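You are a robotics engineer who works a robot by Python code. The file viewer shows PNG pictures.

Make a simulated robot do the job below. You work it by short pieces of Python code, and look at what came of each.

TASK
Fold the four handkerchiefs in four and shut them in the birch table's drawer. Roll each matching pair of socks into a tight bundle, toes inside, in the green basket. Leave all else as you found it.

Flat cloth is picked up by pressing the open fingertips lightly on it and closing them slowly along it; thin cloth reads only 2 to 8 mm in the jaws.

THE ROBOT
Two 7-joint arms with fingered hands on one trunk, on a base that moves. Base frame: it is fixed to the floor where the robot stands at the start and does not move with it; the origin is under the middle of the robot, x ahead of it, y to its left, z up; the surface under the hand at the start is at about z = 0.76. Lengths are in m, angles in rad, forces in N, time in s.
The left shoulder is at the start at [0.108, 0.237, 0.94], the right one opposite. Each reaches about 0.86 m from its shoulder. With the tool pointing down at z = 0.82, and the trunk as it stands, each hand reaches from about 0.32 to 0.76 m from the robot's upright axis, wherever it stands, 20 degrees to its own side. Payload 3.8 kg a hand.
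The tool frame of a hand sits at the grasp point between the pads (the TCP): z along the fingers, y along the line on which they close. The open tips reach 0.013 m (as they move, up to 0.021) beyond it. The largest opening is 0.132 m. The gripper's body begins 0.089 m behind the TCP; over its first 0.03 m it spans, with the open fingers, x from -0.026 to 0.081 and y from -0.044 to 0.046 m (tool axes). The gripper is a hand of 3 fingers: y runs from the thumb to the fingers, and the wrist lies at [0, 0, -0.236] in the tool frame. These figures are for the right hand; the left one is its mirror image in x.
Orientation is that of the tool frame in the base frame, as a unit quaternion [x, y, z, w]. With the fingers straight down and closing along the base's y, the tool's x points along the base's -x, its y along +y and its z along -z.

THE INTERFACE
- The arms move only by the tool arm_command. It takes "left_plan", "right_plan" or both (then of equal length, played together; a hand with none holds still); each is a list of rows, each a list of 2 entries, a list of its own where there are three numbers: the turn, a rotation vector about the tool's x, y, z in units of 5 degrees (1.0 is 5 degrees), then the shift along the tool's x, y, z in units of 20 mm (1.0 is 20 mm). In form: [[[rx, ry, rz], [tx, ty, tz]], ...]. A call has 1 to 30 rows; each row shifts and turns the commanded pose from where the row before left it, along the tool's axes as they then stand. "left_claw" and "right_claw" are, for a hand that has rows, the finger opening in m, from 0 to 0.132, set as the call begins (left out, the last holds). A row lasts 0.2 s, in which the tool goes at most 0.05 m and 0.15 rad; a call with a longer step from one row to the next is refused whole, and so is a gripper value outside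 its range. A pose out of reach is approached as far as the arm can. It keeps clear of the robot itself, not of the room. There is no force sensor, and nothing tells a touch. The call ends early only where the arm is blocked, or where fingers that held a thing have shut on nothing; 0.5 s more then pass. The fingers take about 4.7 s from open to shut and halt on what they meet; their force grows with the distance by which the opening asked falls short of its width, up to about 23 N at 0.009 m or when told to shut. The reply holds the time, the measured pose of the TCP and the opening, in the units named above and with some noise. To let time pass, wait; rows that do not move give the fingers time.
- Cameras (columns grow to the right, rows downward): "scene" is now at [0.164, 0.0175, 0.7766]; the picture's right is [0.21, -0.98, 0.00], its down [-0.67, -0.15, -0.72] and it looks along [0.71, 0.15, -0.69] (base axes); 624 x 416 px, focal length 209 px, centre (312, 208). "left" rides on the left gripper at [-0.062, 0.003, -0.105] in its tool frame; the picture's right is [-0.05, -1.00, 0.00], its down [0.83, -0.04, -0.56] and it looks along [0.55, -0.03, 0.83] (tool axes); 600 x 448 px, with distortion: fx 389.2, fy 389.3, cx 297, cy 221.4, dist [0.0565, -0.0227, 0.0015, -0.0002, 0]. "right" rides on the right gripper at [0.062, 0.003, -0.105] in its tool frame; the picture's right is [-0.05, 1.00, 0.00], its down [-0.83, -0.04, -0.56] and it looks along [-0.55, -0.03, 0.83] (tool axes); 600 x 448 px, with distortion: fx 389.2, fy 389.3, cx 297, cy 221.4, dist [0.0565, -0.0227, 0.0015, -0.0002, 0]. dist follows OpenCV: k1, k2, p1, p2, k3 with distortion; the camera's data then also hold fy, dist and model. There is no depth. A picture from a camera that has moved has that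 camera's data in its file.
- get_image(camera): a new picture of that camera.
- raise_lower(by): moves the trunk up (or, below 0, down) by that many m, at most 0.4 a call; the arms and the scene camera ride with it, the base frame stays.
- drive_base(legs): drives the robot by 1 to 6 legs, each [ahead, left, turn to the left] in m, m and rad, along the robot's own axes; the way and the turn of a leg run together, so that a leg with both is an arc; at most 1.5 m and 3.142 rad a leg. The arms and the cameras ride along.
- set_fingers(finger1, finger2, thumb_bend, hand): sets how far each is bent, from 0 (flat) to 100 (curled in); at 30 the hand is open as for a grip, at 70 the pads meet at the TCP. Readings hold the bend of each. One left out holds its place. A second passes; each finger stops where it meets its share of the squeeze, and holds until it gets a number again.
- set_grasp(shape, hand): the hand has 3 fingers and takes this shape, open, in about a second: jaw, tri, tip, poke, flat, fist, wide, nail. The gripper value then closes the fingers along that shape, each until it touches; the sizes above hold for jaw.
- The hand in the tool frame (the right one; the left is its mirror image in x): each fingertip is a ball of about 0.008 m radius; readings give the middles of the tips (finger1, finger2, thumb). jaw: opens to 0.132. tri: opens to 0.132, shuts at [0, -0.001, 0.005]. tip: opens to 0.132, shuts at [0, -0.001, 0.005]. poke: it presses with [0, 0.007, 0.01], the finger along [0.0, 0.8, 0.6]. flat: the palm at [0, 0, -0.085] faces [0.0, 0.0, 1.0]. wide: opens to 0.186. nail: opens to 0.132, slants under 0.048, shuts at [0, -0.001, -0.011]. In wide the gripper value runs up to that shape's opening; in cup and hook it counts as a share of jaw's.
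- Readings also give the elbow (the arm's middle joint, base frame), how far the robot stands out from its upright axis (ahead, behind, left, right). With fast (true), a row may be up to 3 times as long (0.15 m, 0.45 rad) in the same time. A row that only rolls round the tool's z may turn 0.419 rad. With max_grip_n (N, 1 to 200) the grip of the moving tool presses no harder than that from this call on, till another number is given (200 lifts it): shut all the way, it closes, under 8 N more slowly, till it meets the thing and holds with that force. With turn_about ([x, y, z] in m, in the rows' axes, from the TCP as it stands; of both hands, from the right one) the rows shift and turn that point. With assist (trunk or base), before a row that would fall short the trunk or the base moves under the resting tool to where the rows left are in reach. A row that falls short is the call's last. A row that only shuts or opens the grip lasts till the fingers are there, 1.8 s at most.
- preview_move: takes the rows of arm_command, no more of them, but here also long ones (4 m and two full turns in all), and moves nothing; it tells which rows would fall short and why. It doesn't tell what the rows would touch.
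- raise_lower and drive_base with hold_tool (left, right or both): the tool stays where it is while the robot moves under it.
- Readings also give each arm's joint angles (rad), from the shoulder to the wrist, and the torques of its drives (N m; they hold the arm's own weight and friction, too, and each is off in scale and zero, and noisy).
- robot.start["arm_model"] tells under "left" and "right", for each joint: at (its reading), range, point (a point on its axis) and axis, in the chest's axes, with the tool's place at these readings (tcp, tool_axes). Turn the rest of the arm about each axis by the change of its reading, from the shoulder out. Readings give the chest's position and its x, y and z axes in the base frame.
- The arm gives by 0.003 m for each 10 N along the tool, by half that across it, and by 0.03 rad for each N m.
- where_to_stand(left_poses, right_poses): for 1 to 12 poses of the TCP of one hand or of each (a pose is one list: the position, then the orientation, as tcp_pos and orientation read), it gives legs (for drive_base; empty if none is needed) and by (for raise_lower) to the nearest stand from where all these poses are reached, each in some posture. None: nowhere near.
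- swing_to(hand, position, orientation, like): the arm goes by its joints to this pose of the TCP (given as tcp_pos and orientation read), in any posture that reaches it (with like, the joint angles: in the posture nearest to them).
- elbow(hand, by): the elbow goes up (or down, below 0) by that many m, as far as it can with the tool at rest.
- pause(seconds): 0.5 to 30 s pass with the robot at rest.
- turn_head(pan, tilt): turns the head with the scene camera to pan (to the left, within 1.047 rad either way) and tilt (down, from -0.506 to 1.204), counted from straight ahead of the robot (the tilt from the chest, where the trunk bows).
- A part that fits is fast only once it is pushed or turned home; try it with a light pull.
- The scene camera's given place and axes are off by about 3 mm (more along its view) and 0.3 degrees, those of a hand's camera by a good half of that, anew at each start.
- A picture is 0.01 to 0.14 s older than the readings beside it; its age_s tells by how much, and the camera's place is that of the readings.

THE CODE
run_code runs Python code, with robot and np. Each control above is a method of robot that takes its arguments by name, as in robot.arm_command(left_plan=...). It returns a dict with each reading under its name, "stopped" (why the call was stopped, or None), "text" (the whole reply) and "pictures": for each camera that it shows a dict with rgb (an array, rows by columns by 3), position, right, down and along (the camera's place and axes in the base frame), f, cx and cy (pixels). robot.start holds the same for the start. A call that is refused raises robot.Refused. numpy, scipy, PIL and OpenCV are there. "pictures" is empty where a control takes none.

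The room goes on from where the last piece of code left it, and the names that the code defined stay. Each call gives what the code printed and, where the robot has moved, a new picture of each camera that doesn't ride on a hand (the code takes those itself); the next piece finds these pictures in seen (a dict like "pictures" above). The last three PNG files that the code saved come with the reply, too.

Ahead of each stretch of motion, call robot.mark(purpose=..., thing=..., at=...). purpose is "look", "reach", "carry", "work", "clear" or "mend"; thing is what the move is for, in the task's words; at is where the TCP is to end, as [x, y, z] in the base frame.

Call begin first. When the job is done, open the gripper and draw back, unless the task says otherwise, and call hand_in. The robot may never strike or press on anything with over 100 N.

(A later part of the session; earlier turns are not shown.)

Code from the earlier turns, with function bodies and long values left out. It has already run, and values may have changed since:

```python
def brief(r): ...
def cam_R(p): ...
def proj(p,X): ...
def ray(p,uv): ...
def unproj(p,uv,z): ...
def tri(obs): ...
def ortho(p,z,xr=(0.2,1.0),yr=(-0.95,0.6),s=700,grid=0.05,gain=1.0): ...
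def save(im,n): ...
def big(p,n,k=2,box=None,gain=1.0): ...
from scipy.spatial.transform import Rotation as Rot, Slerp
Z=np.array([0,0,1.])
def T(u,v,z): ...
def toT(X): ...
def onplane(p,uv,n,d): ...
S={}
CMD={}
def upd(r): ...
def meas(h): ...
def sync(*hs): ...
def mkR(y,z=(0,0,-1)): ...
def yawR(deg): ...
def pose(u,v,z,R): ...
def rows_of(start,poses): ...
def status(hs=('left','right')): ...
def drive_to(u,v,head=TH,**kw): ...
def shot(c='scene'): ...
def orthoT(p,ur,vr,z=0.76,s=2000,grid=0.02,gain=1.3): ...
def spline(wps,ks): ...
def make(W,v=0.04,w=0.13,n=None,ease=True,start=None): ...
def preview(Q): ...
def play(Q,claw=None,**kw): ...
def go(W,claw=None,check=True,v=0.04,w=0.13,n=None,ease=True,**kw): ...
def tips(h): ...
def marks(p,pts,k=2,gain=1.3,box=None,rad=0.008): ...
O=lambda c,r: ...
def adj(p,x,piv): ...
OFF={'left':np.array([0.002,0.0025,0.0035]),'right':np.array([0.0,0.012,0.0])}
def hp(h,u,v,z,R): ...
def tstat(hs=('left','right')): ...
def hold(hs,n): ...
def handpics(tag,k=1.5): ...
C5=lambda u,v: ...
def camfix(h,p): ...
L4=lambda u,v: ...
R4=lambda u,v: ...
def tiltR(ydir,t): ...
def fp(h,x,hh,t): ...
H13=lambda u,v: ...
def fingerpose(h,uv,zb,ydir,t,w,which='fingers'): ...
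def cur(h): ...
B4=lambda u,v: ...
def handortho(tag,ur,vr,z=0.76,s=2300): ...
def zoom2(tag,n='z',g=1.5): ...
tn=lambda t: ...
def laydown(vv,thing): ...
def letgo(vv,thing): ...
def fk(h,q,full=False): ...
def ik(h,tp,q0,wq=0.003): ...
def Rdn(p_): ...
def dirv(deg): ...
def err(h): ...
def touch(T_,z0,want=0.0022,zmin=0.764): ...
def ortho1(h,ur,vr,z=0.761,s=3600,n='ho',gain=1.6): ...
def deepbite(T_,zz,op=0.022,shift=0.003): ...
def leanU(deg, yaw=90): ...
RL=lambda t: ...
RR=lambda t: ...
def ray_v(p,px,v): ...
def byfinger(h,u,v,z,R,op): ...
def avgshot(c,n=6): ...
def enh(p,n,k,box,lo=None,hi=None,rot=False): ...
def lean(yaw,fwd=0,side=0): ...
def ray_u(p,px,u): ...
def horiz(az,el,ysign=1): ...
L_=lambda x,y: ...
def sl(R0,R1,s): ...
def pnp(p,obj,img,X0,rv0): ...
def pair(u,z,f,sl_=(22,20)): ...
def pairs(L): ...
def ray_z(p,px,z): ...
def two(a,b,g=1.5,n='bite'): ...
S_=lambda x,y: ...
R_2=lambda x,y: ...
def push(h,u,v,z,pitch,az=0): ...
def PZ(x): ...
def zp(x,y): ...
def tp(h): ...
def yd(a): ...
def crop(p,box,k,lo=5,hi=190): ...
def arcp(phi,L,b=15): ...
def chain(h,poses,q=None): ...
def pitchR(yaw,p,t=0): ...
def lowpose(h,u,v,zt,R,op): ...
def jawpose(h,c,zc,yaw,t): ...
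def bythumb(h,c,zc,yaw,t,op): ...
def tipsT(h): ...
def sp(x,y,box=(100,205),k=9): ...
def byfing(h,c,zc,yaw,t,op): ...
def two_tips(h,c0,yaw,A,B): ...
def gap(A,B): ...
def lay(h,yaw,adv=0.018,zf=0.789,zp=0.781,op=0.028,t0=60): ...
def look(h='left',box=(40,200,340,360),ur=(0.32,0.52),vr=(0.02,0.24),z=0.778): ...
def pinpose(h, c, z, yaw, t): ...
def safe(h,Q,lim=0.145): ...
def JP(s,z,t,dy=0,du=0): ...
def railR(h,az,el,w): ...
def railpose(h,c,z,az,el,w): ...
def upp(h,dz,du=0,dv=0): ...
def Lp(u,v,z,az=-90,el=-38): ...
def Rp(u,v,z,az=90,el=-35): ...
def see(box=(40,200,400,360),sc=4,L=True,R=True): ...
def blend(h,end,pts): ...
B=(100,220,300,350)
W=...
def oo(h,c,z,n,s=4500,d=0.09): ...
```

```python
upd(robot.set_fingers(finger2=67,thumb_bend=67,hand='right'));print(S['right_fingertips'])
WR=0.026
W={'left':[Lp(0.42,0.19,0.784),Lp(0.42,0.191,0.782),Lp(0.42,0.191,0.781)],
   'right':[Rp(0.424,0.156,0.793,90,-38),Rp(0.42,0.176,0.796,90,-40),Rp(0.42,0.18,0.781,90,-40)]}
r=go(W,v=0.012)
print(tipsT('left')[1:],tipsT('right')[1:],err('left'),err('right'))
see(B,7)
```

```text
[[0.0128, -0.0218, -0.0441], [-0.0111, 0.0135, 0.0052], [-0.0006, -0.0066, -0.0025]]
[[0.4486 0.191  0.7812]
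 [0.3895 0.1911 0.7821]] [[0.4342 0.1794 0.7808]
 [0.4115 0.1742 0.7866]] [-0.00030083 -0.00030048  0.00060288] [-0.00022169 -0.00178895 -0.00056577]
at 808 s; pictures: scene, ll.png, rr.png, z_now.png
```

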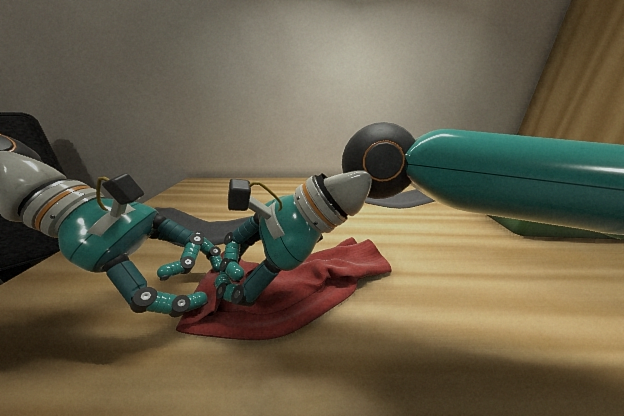

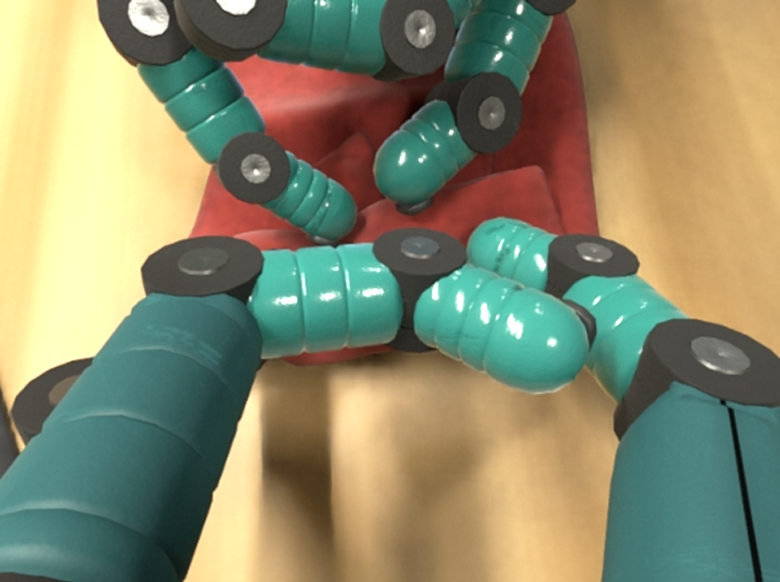

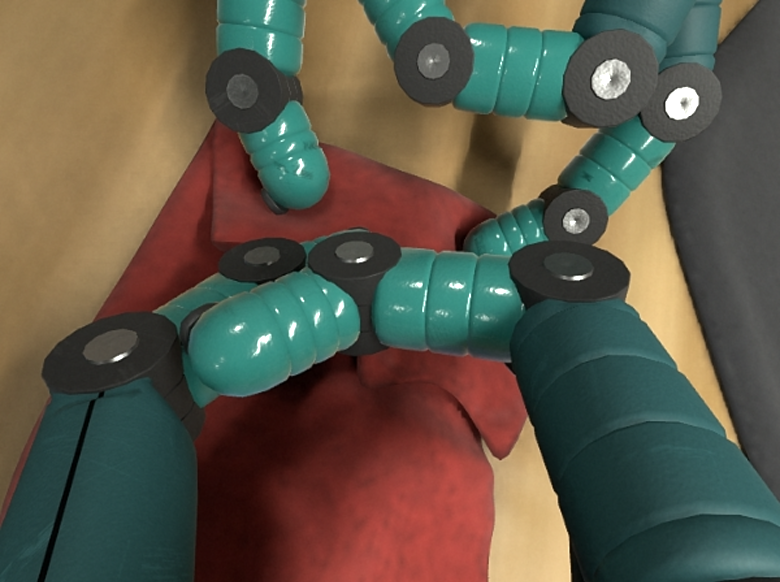

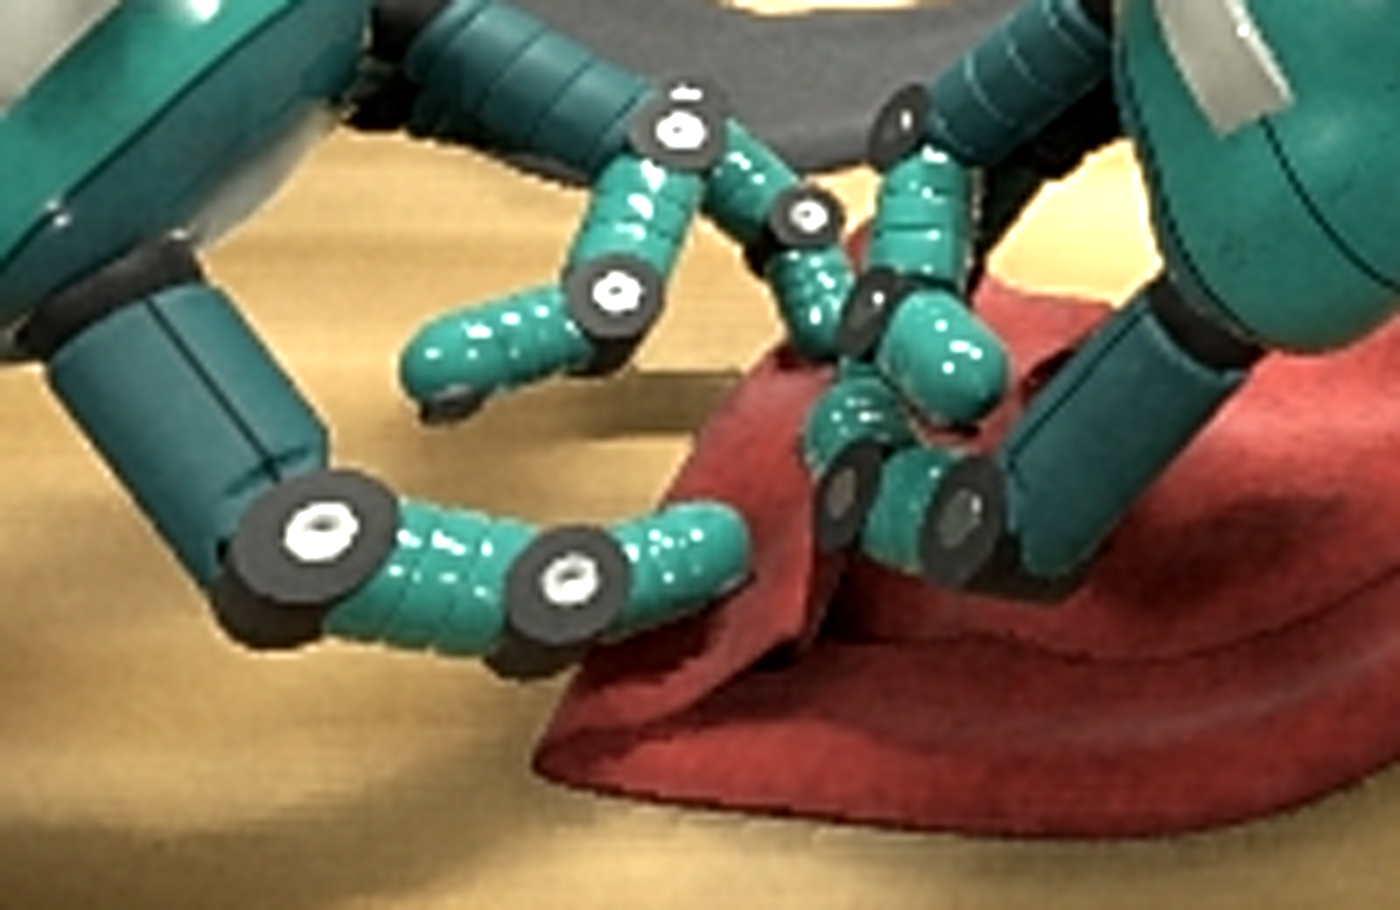

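```python
FT={h:np.array(S[h+'_fingertips']) for h in ('left','right')}
def rail(h,u,v,z,dirn=-90,el=-38,roll=0):
    """thumb and finger2 level, on a line square to the rolling direction dirn; midpoint at (u,v,z)"""
    d=FT[h][1]-FT[h][2];m=(FT[h][1]+FT[h][2])/2;d=d/np.linalg.norm(d)
    a=np.radians(dirn);f=np.array([np.cos(a),np.sin(a),0]);ax=np.array([-f[1],f[0],0])
    ax=ax*np.cos(np.radians(roll))+Z*np.sin(np.radians(roll))
    e=np.radians(el);zt=(f if h=='left' else -f)*np.cos(e)+Z*np.sin(e)
    def fr(p,q):
        q=q-p*(p@q);q/=np.linalg.norm(q);return np.c_[p,q,np.cross(p,q)]
    toB=lambda x:T(*x)-T(0,0,0)
    R=Rot.from_matrix(fr(toB(ax),toB(zt))@fr(d,np.array([0,0,1.])).T)
    o=toT(R.apply(m));return hp(h,u-o[0],v-o[1],z-o[2],R)
Lq=lambda u,v,z,dirn=-90,el=-38,roll=0:rail('left',u,v,z,dirn,el,roll)
Rq=lambda u,v,z,dirn=-90,el=-38,roll=0:rail('right',u,v,z,dirn,el,roll)
for f,h in((Lq,'left'),(Rq,'right')):
    p,R=f(0.42,0.18,0.78);print(h,(toT(p+R.apply(FT[h]))+OFF[h]).round(4),toT(R.apply([0,0,1])).round(2),np.degrees((R.inv()*CMD[h][1]).magnitude()))
```

```text
left [[0.3947 0.21   0.8206]
 [0.4496 0.18   0.78  ]
 [0.3904 0.18   0.78  ]] [ 0.01 -0.79 -0.62] 0.9205727217455341
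right [[0.376  0.1569 0.8042]
 [0.432  0.18   0.78  ]
 [0.408  0.18   0.78  ]] [ 0.32  0.75 -0.58] 19.017739013629267
at 808 s; pictures: none, as the robot has not moved
```

```python
upd(robot.set_fingers(thumb_bend=63,hand='right'));print(S['right_fingertips'],S['right_bend'])
FT={h:np.array(S[h+'_fingertips']) for h in ('left','right')}
print(tipsT('left')[1:],tipsT('right')[1:],err('left'),err('right'))
p,R=Rq(0.42,0.18,0.78);print((toT(p+R.apply(FT['right']))+OFF['right']).round(4),toT(R.apply([0,0,1])).round(2),np.degrees((R.inv()*CMD['right'][1]).magnitude()))
```

```text
[[0.0128, -0.0218, -0.0441], [-0.0111, 0.0135, 0.0052], [-0.0003, -0.0133, -0.0024]] [100.0, 67.0, 65.0]
[[0.4485 0.191  0.7812]
 [0.3894 0.1911 0.7821]] [[0.4342 0.1794 0.7809]
 [0.4053 0.1727 0.7846]] [-0.00039948 -0.0003169   0.00060288] [-0.00022169 -0.00178895 -0.00046577]
[[0.3821 0.1563 0.8099]
 [0.4349 0.18   0.78  ]
 [0.4051 0.18   0.78  ]] [ 0.25  0.76 -0.6 ] 15.183635464082421
at 809 s; pictures: scene
```

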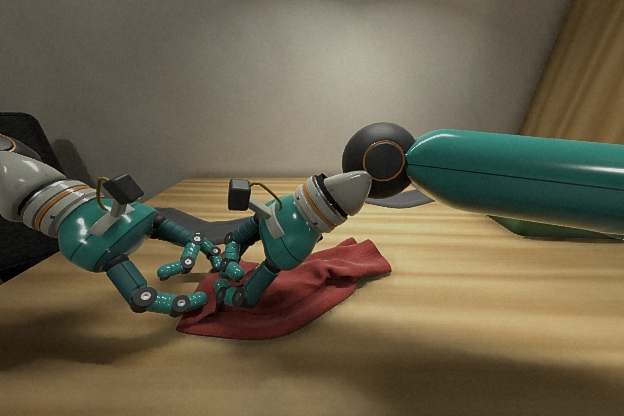

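```python
r=go({'right':[Rq(0.42,0.1785,0.781,-83),Rq(0.42,0.1785,0.7775,-83)]},v=0.006,w=0.06)
print(tipsT('right')[1:],err('right'))
r=go({'left':[Lq(0.42,0.195,0.792),Lq(0.419,0.215,0.795),Lq(0.418,0.231,0.783),Lq(0.418,0.231,0.7685)]},v=0.015)
print(tipsT('left')[1:],err('left'),err('right'))
see(B,7)
```

```text
[[0.4343 0.1787 0.7776]
 [0.4046 0.1749 0.7775]] [-5.71281790e-04 -1.71444409e-03  7.79654857e-05]
[[0.4474 0.2302 0.7696]
 [0.3883 0.2303 0.7697]] [-0.00016472 -0.00074137  0.00115428] [-6.53506031e-04 -1.82950570e-03  7.79654857e-05]
at 812 s; pictures: scene, ll.png, rr.png, z_now.png
```

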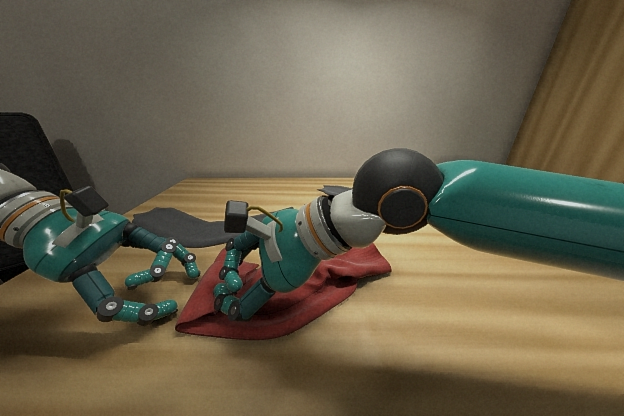

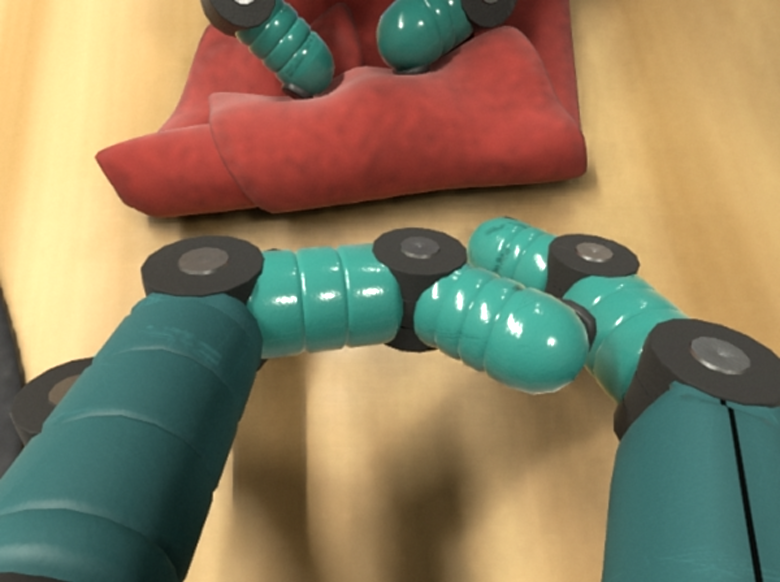

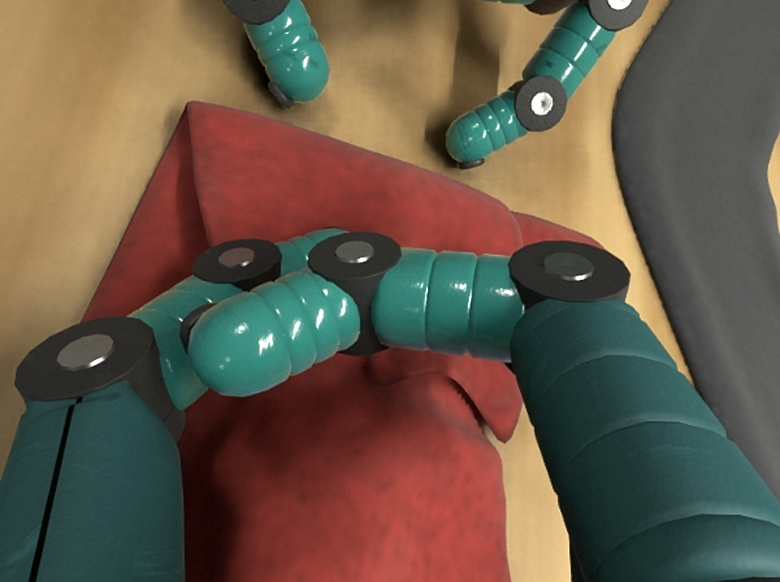

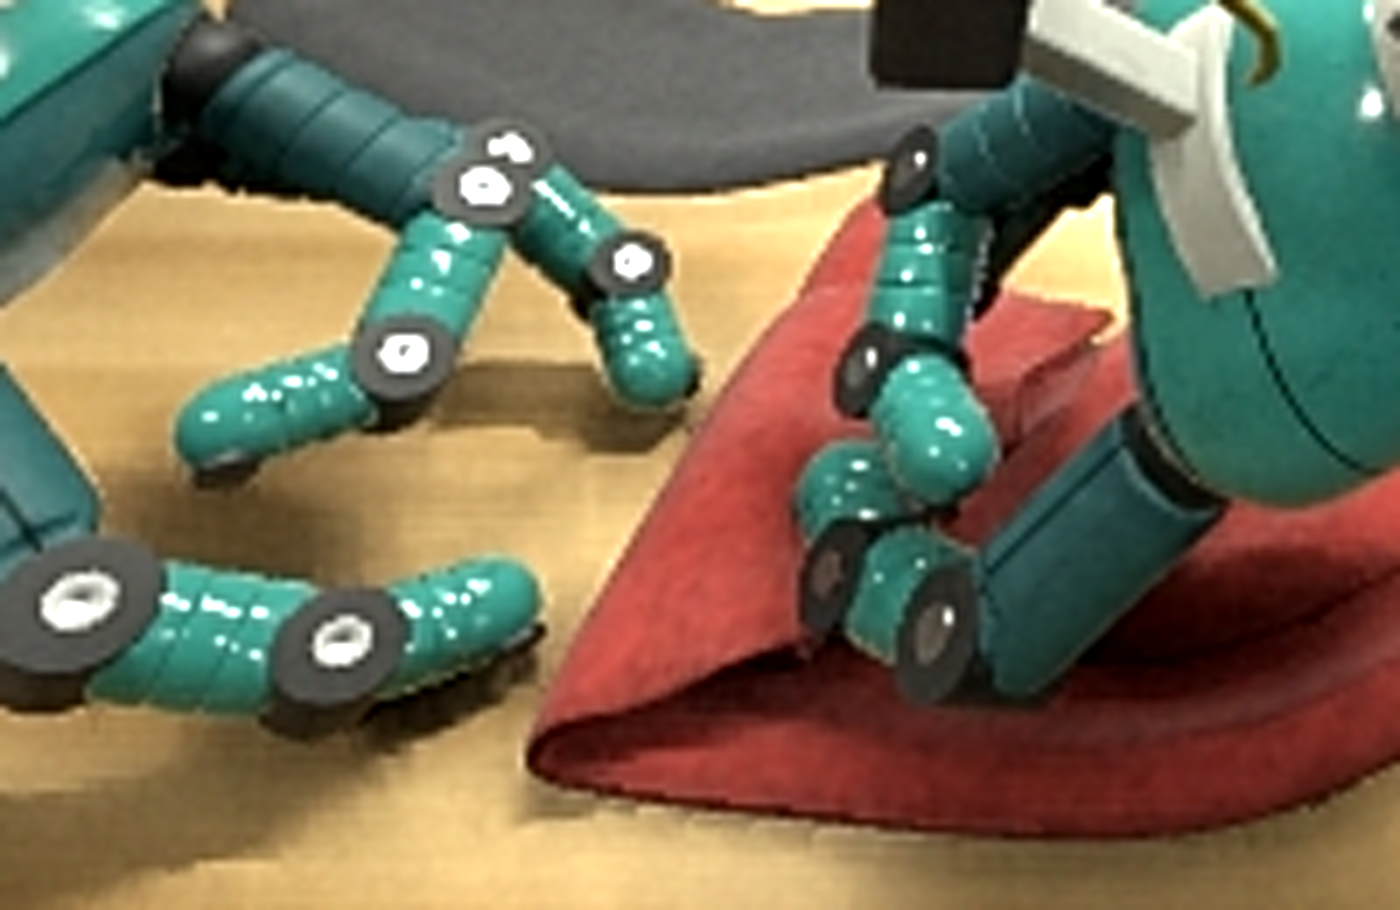

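```python
r=go({'left':[Lq(0.421,0.214,0.7693),Lq(0.422,0.207,0.7755),Lq(0.422,0.201,0.785)]},v=0.006)
print(tipsT('left')[1:],err('left'),err('right'))
see(B,7)
```

```text
[[0.4511 0.2008 0.7853]
 [0.3919 0.2009 0.7854]] [-0.0004885  -0.00013671  0.00035428] [-6.37087347e-04 -1.92814862e-03 -2.20345143e-05]
at 815 s; pictures: scene, ll.png, rr.png, z_now.png
```

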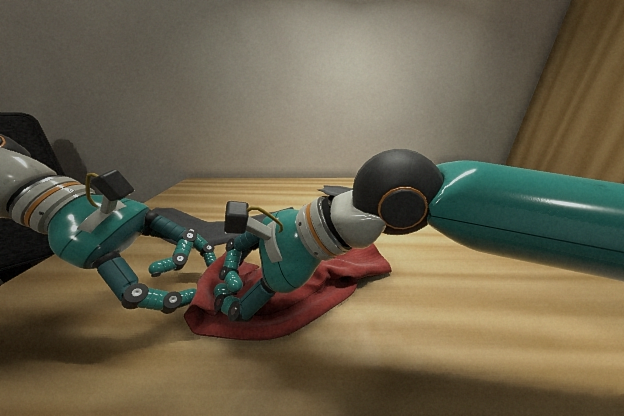

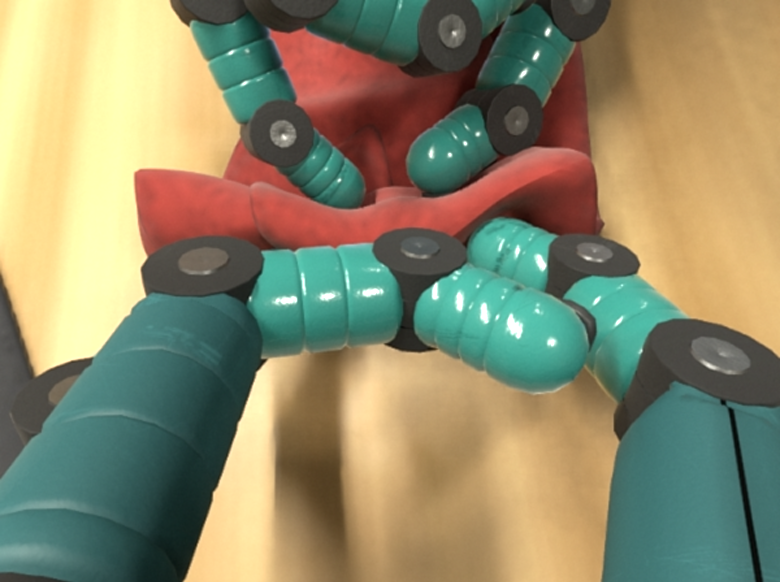

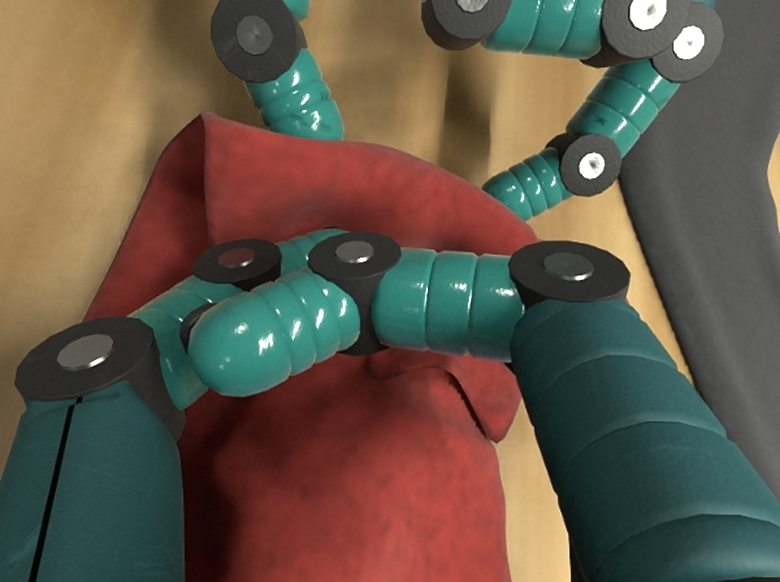

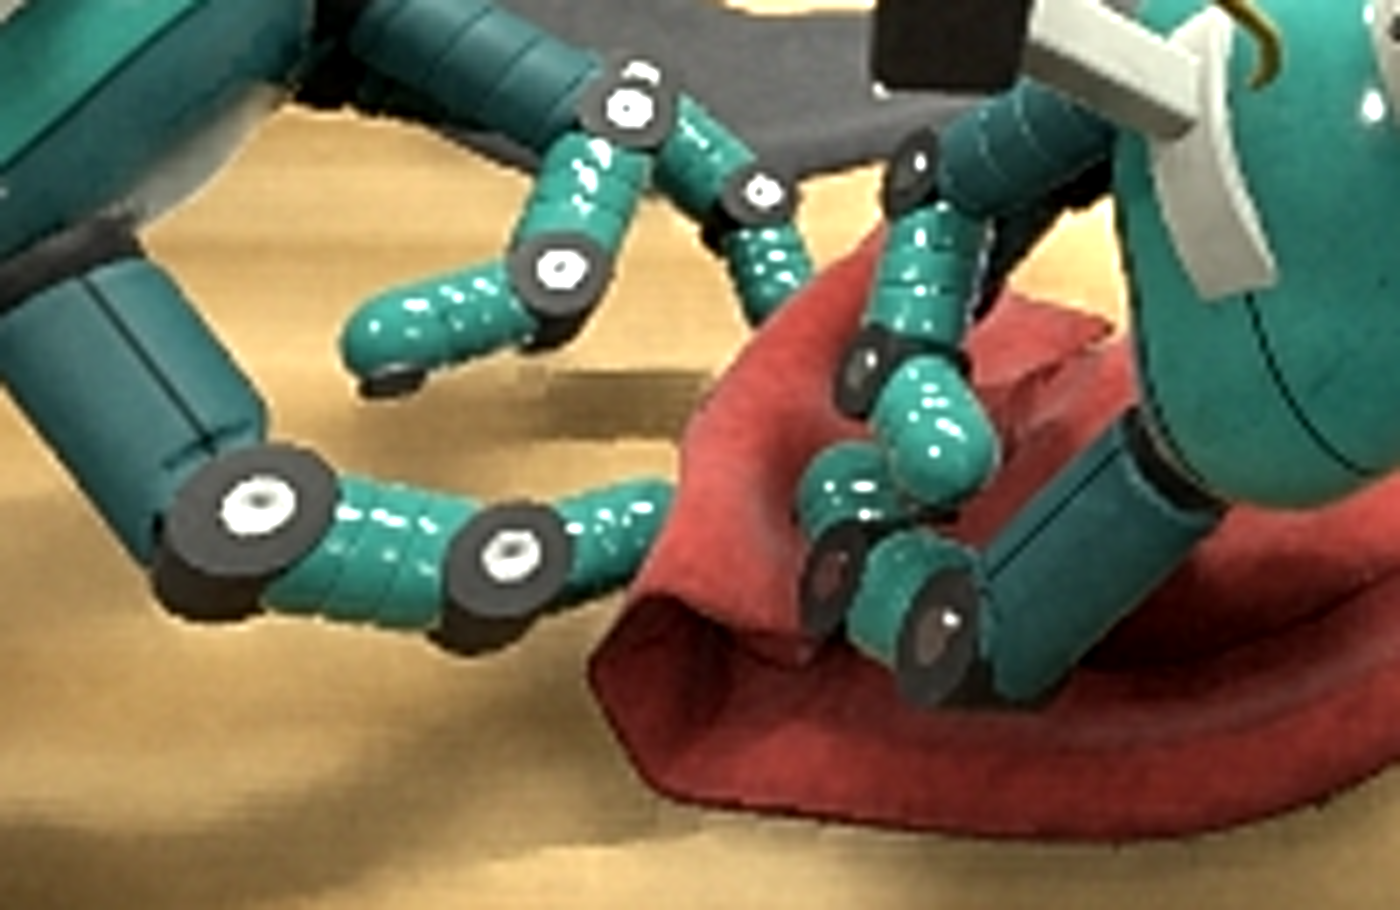

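```python
W={'left':[Lq(0.422,0.192,0.793),Lq(0.422,0.179,0.797),Lq(0.422,0.166,0.7965)],
   'right':[Rq(0.42,0.175,0.7805,-83),Rq(0.42,0.158,0.781,-83),Rq(0.42,0.141,0.781,-83)]}
r=go(W,v=0.007)
print(tipsT('left')[1:],tipsT('right')[1:],err('left'),err('right'))
see(B,7)
```

```text
[[0.4519 0.1652 0.7973]
 [0.3928 0.1652 0.7974]] [[0.4347 0.1408 0.7809]
 [0.405  0.1371 0.7808]] [ 0.00037515 -0.00077859  0.00085428] [-0.00015198 -0.00205918 -0.00012203]
at 817 s; pictures: scene, ll.png, rr.png, z_now.png
```

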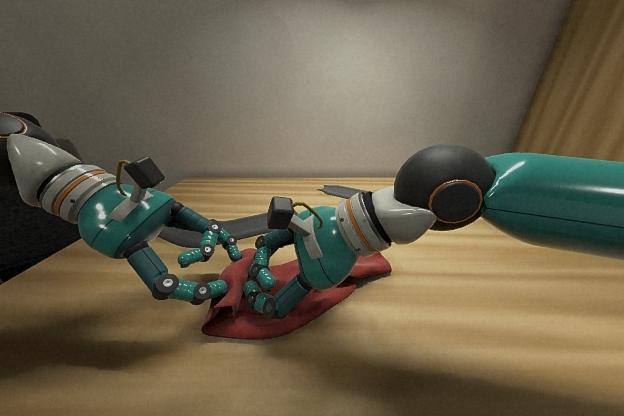

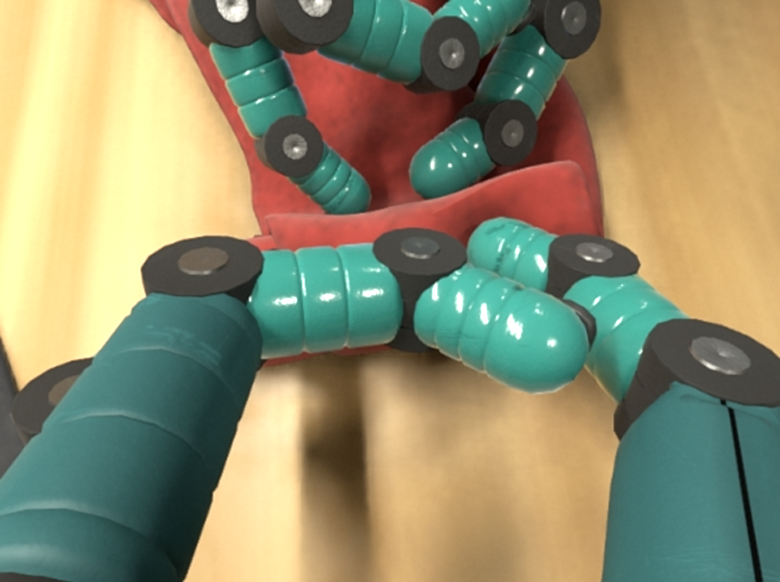

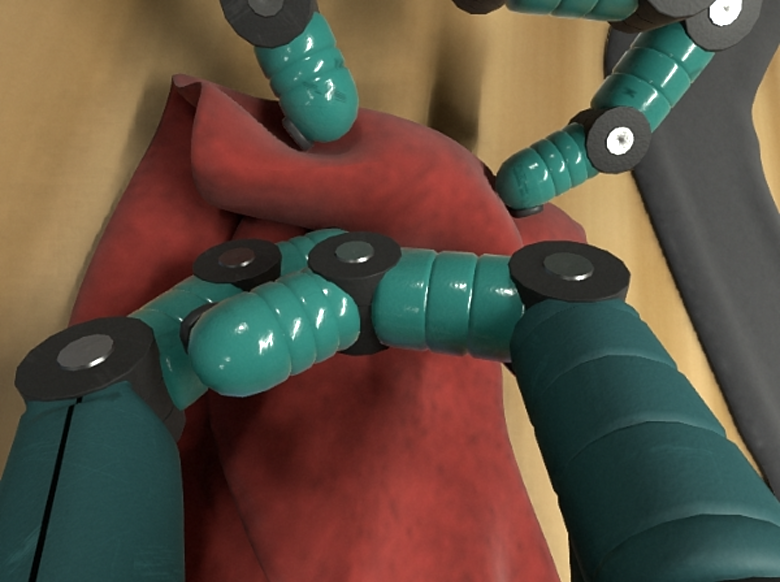

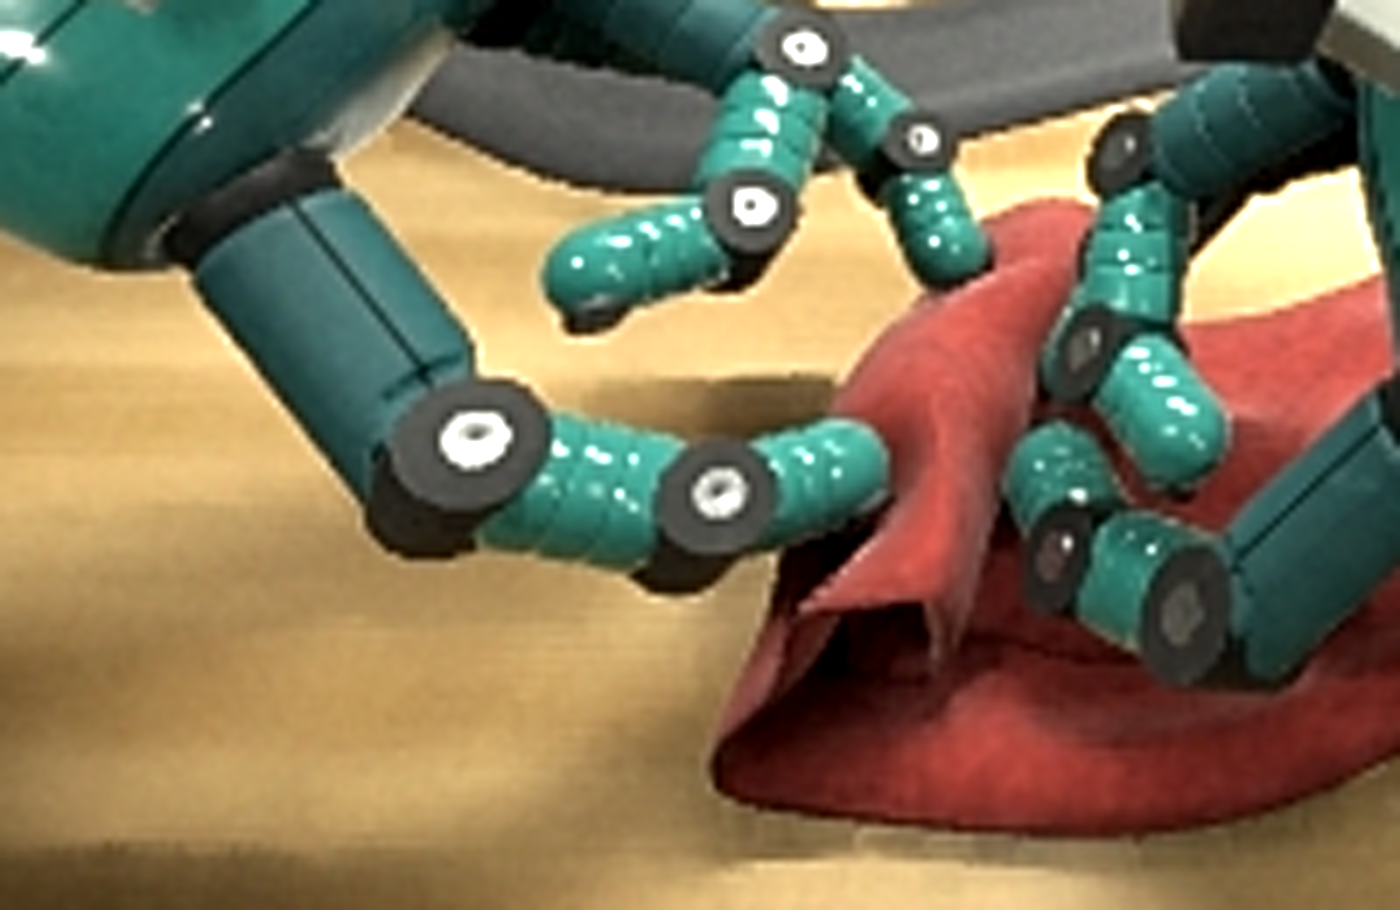

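```python
W={'left':[Lq(0.423,0.152,0.7945),Lq(0.424,0.138,0.789)],
   'right':[Rq(0.421,0.12,0.782,-82),Rq(0.423,0.098,0.786,-81)]}
r=go(W,v=0.008)
print(tipsT('left')[1:],tipsT('right')[1:],err('left'),err('right'))
B=(150,220,350,350)
see(B,7,L=False,R=False)
oo('right',(0.425,0.13),0.778,'hoR');oo('left',(0.425,0.13),0.778,'hoL')
```

```text
[[0.4534 0.1374 0.7897]
 [0.3943 0.1376 0.7896]] [[0.4373 0.0985 0.786 ]
 [0.4078 0.094  0.786 ]] [-0.00015123 -0.00051302  0.00065428] [-4.19850565e-04 -1.70417904e-03 -2.20345143e-05]
at 819 s; pictures: scene, z_now.png, hoR.png, hoL.png
```

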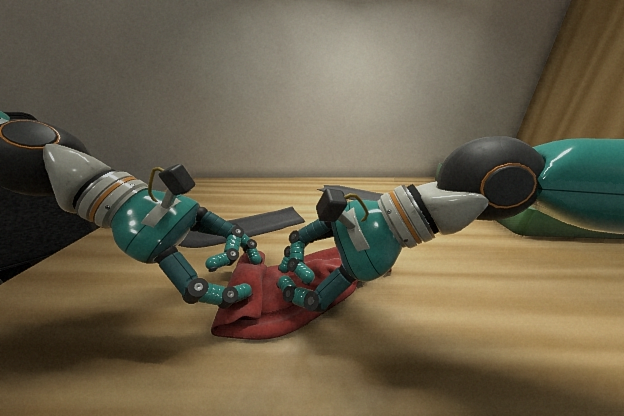

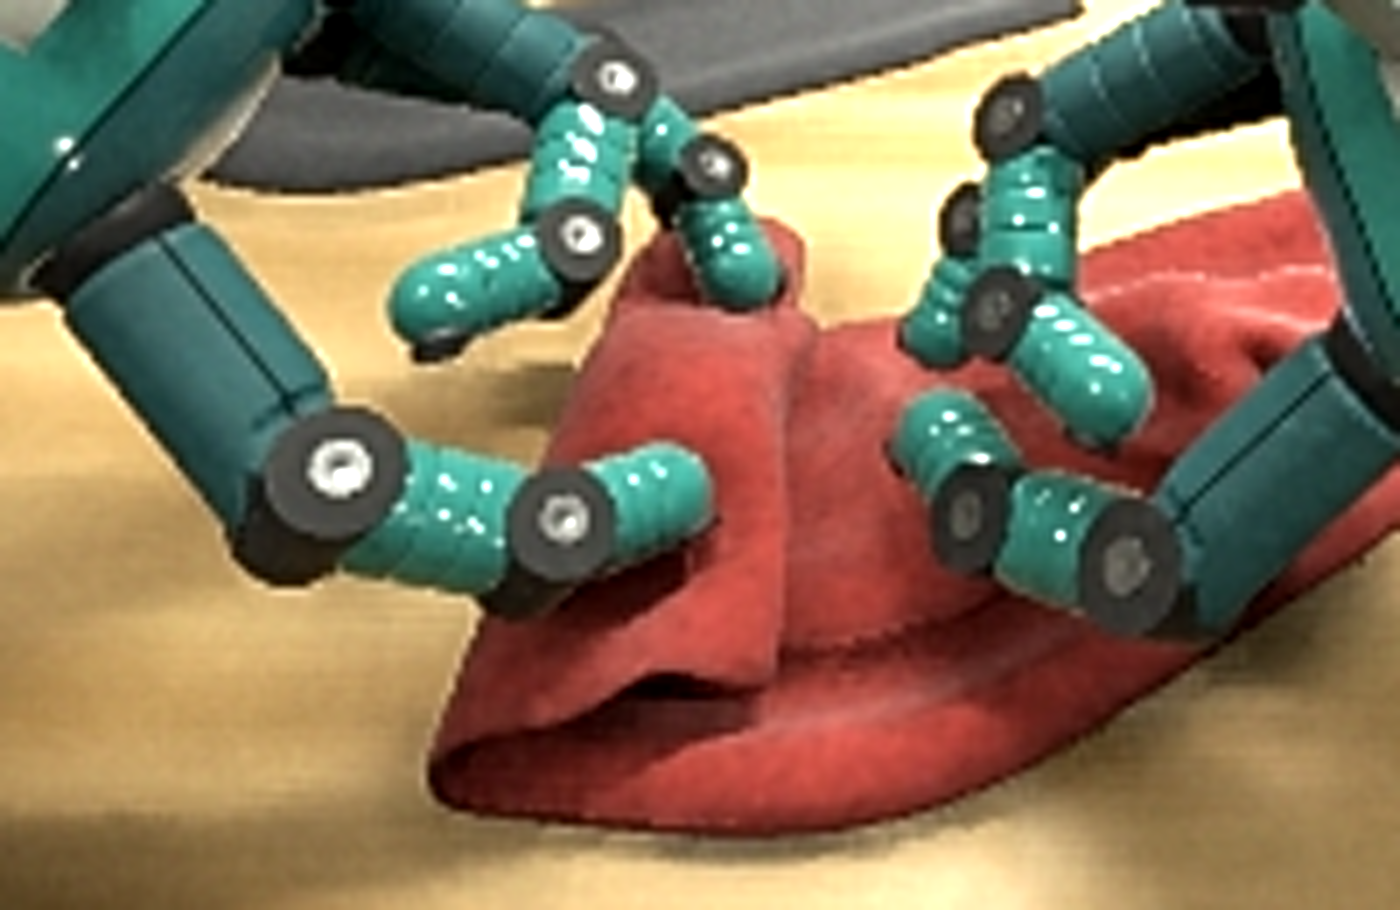

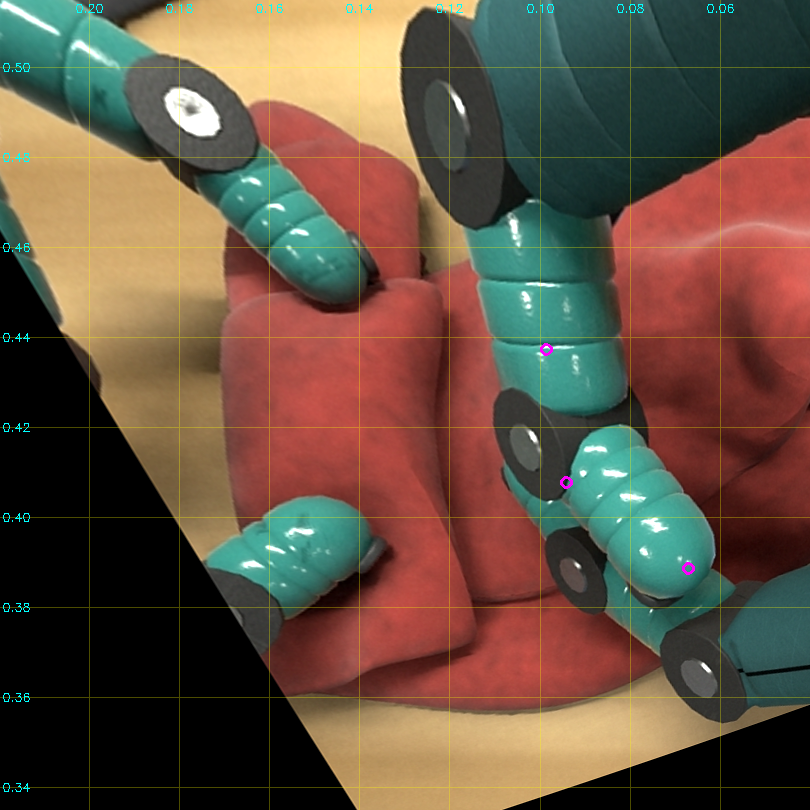

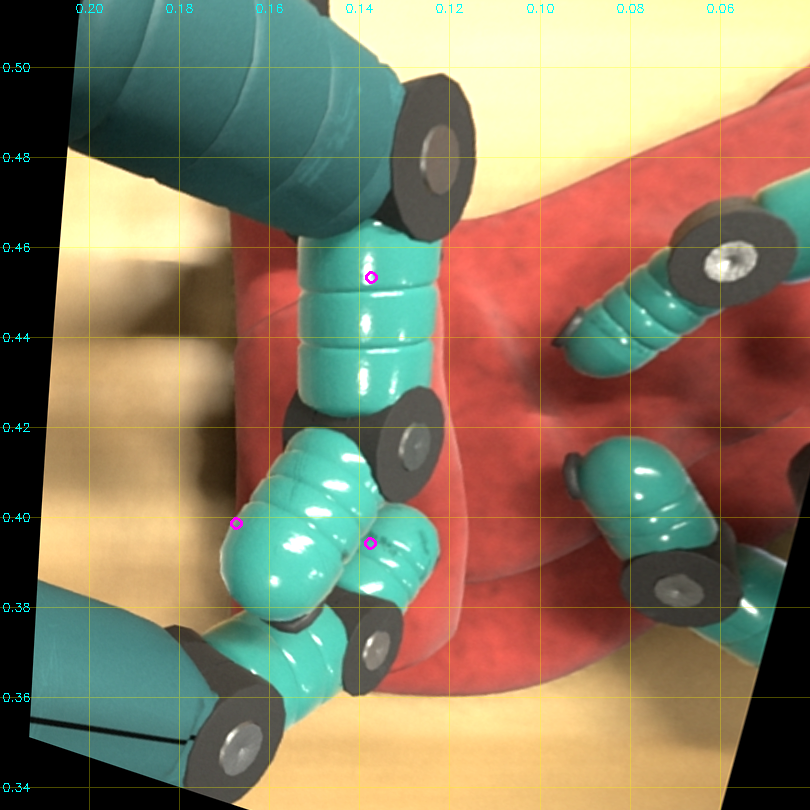

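```python
r=go({'right':[Rq(0.423,0.104,0.798,-81),Rq(0.423,0.124,0.801,-81),Rq(0.423,0.128,0.791,-81),Rq(0.423,0.128,0.7825,-81)]},v=0.012)
print(tipsT('right')[1:],err('right'))
r=go({'left':[Lq(0.424,0.144,0.80),Lq(0.422,0.168,0.803),Lq(0.419,0.187,0.787,-88),Lq(0.418,0.187,0.7697,-87)]},v=0.018)
print(tipsT('left')[1:],err('left'),err('right'))
see(B,7)
```

```text
[[0.4378 0.1284 0.782 ]
 [0.4083 0.1239 0.782 ]] [ 7.97741345e-05 -1.81654990e-03 -5.22034514e-04]
[[0.4473 0.1884 0.7699]
 [0.3882 0.1853 0.7698]] [-0.0002627  -0.00010515  0.00015428] [ 9.61928191e-05 -1.91519283e-03 -5.22034514e-04]
at 823 s; pictures: scene, ll.png, rr.png, z_now.png
```

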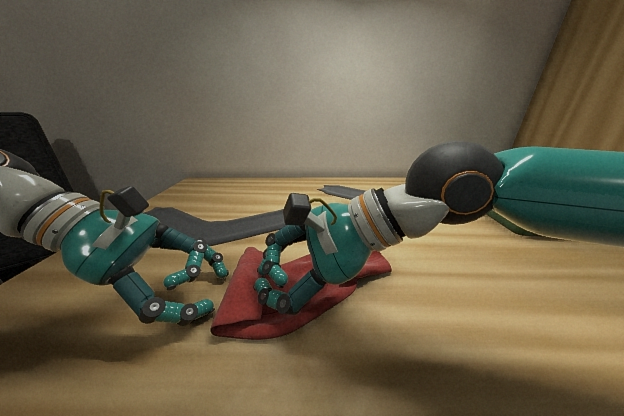

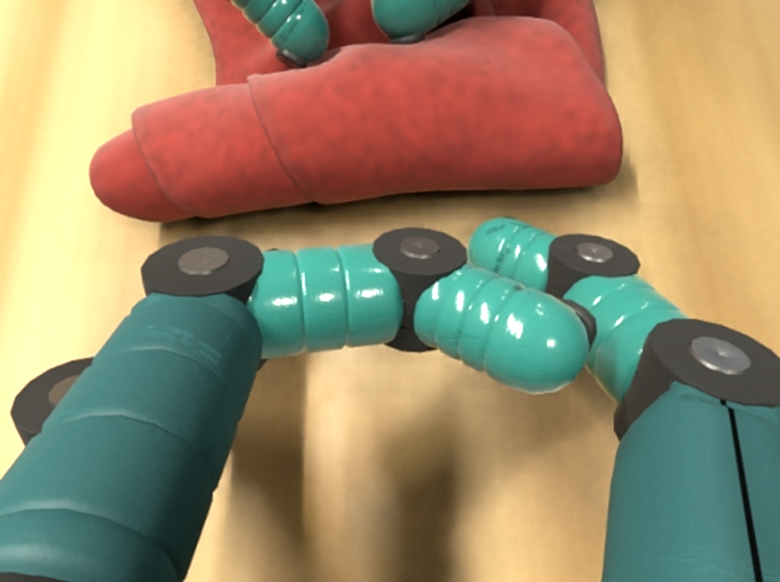

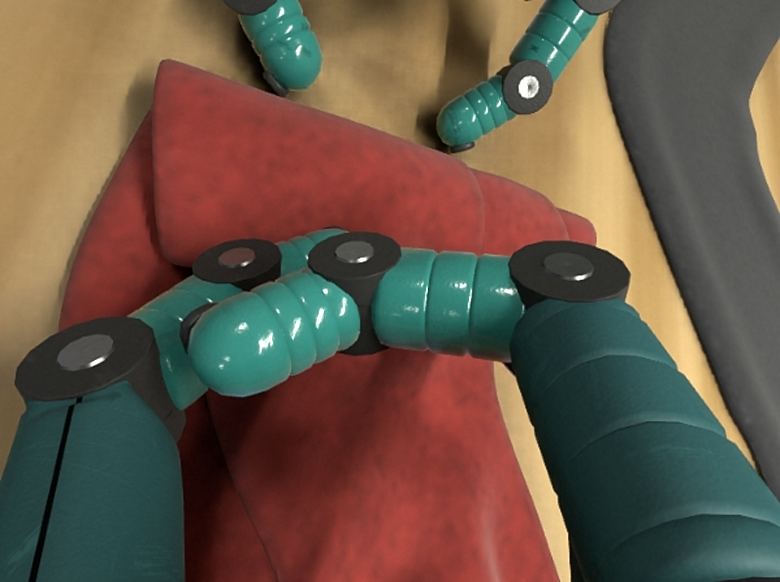

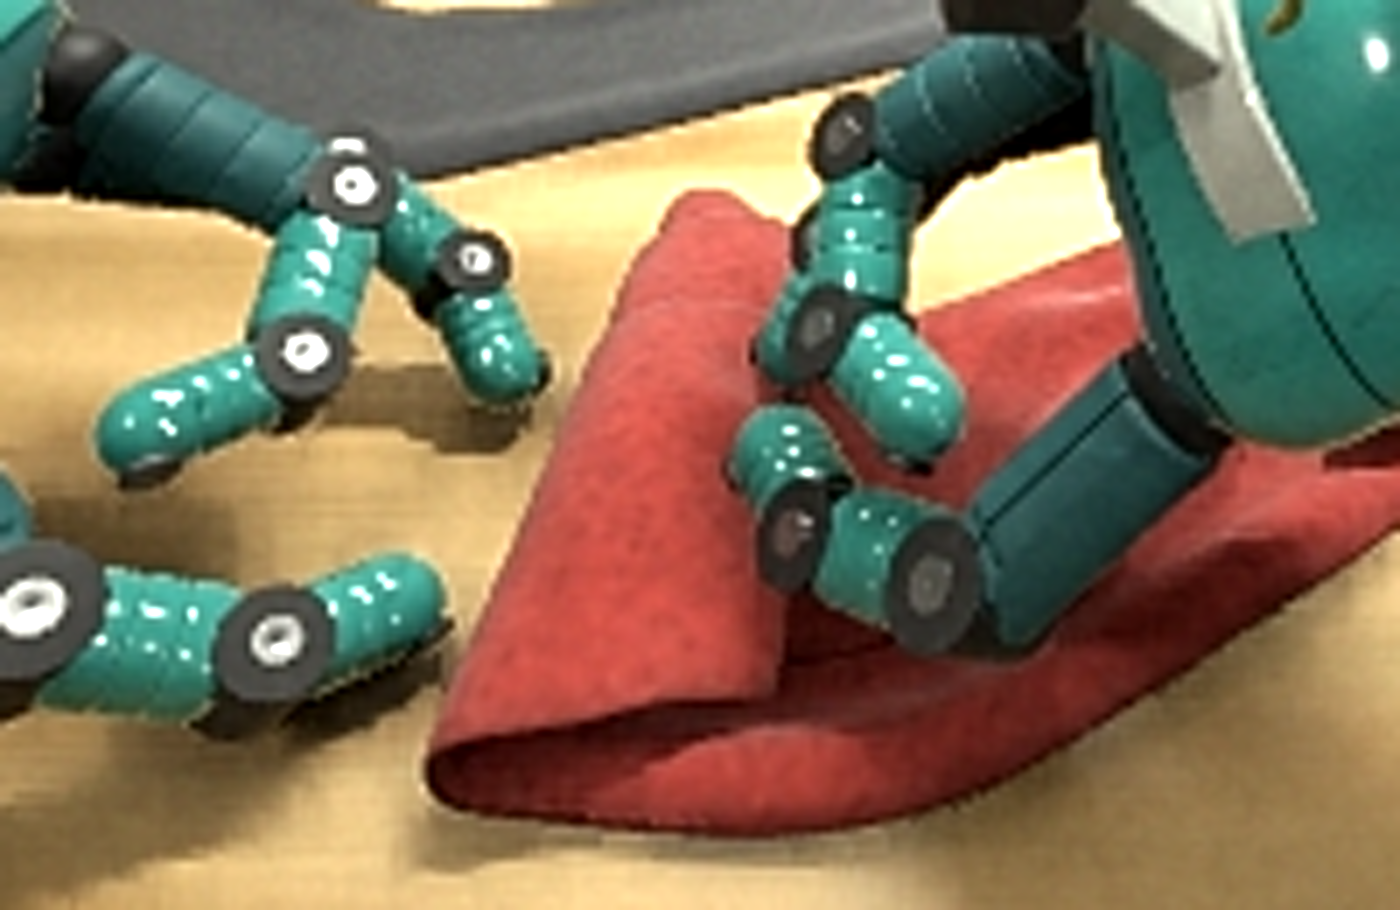

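```python
r=go({'left':[Lq(0.418,0.170,0.7697,-87),Lq(0.419,0.163,0.776,-86),Lq(0.42,0.155,0.786,-84)]},v=0.008)
W={'left':[Lq(0.421,0.145,0.795,-82),Lq(0.423,0.131,0.80,-79),Lq(0.426,0.116,0.80,-76)],
   'right':[Rq(0.424,0.121,0.785,-79),Rq(0.427,0.104,0.784,-77),Rq(0.431,0.086,0.784,-74)]}
r=go(W,v=0.008)
print(tipsT('left')[1:],tipsT('right')[1:],err('left'),err('right'))
B=(180,220,380,350)
see(B,7)
```

```text
[[0.4546 0.1231 0.8008]
 [0.3972 0.1089 0.8009]] [[0.4455 0.0888 0.7839]
 [0.4168 0.0806 0.7838]] [-9.22096819e-05  1.53595765e-05  8.54277585e-04] [ 0.00010824 -0.00133934 -0.00012203]
at 826 s; pictures: scene, ll.png, rr.png, z_now.png
```

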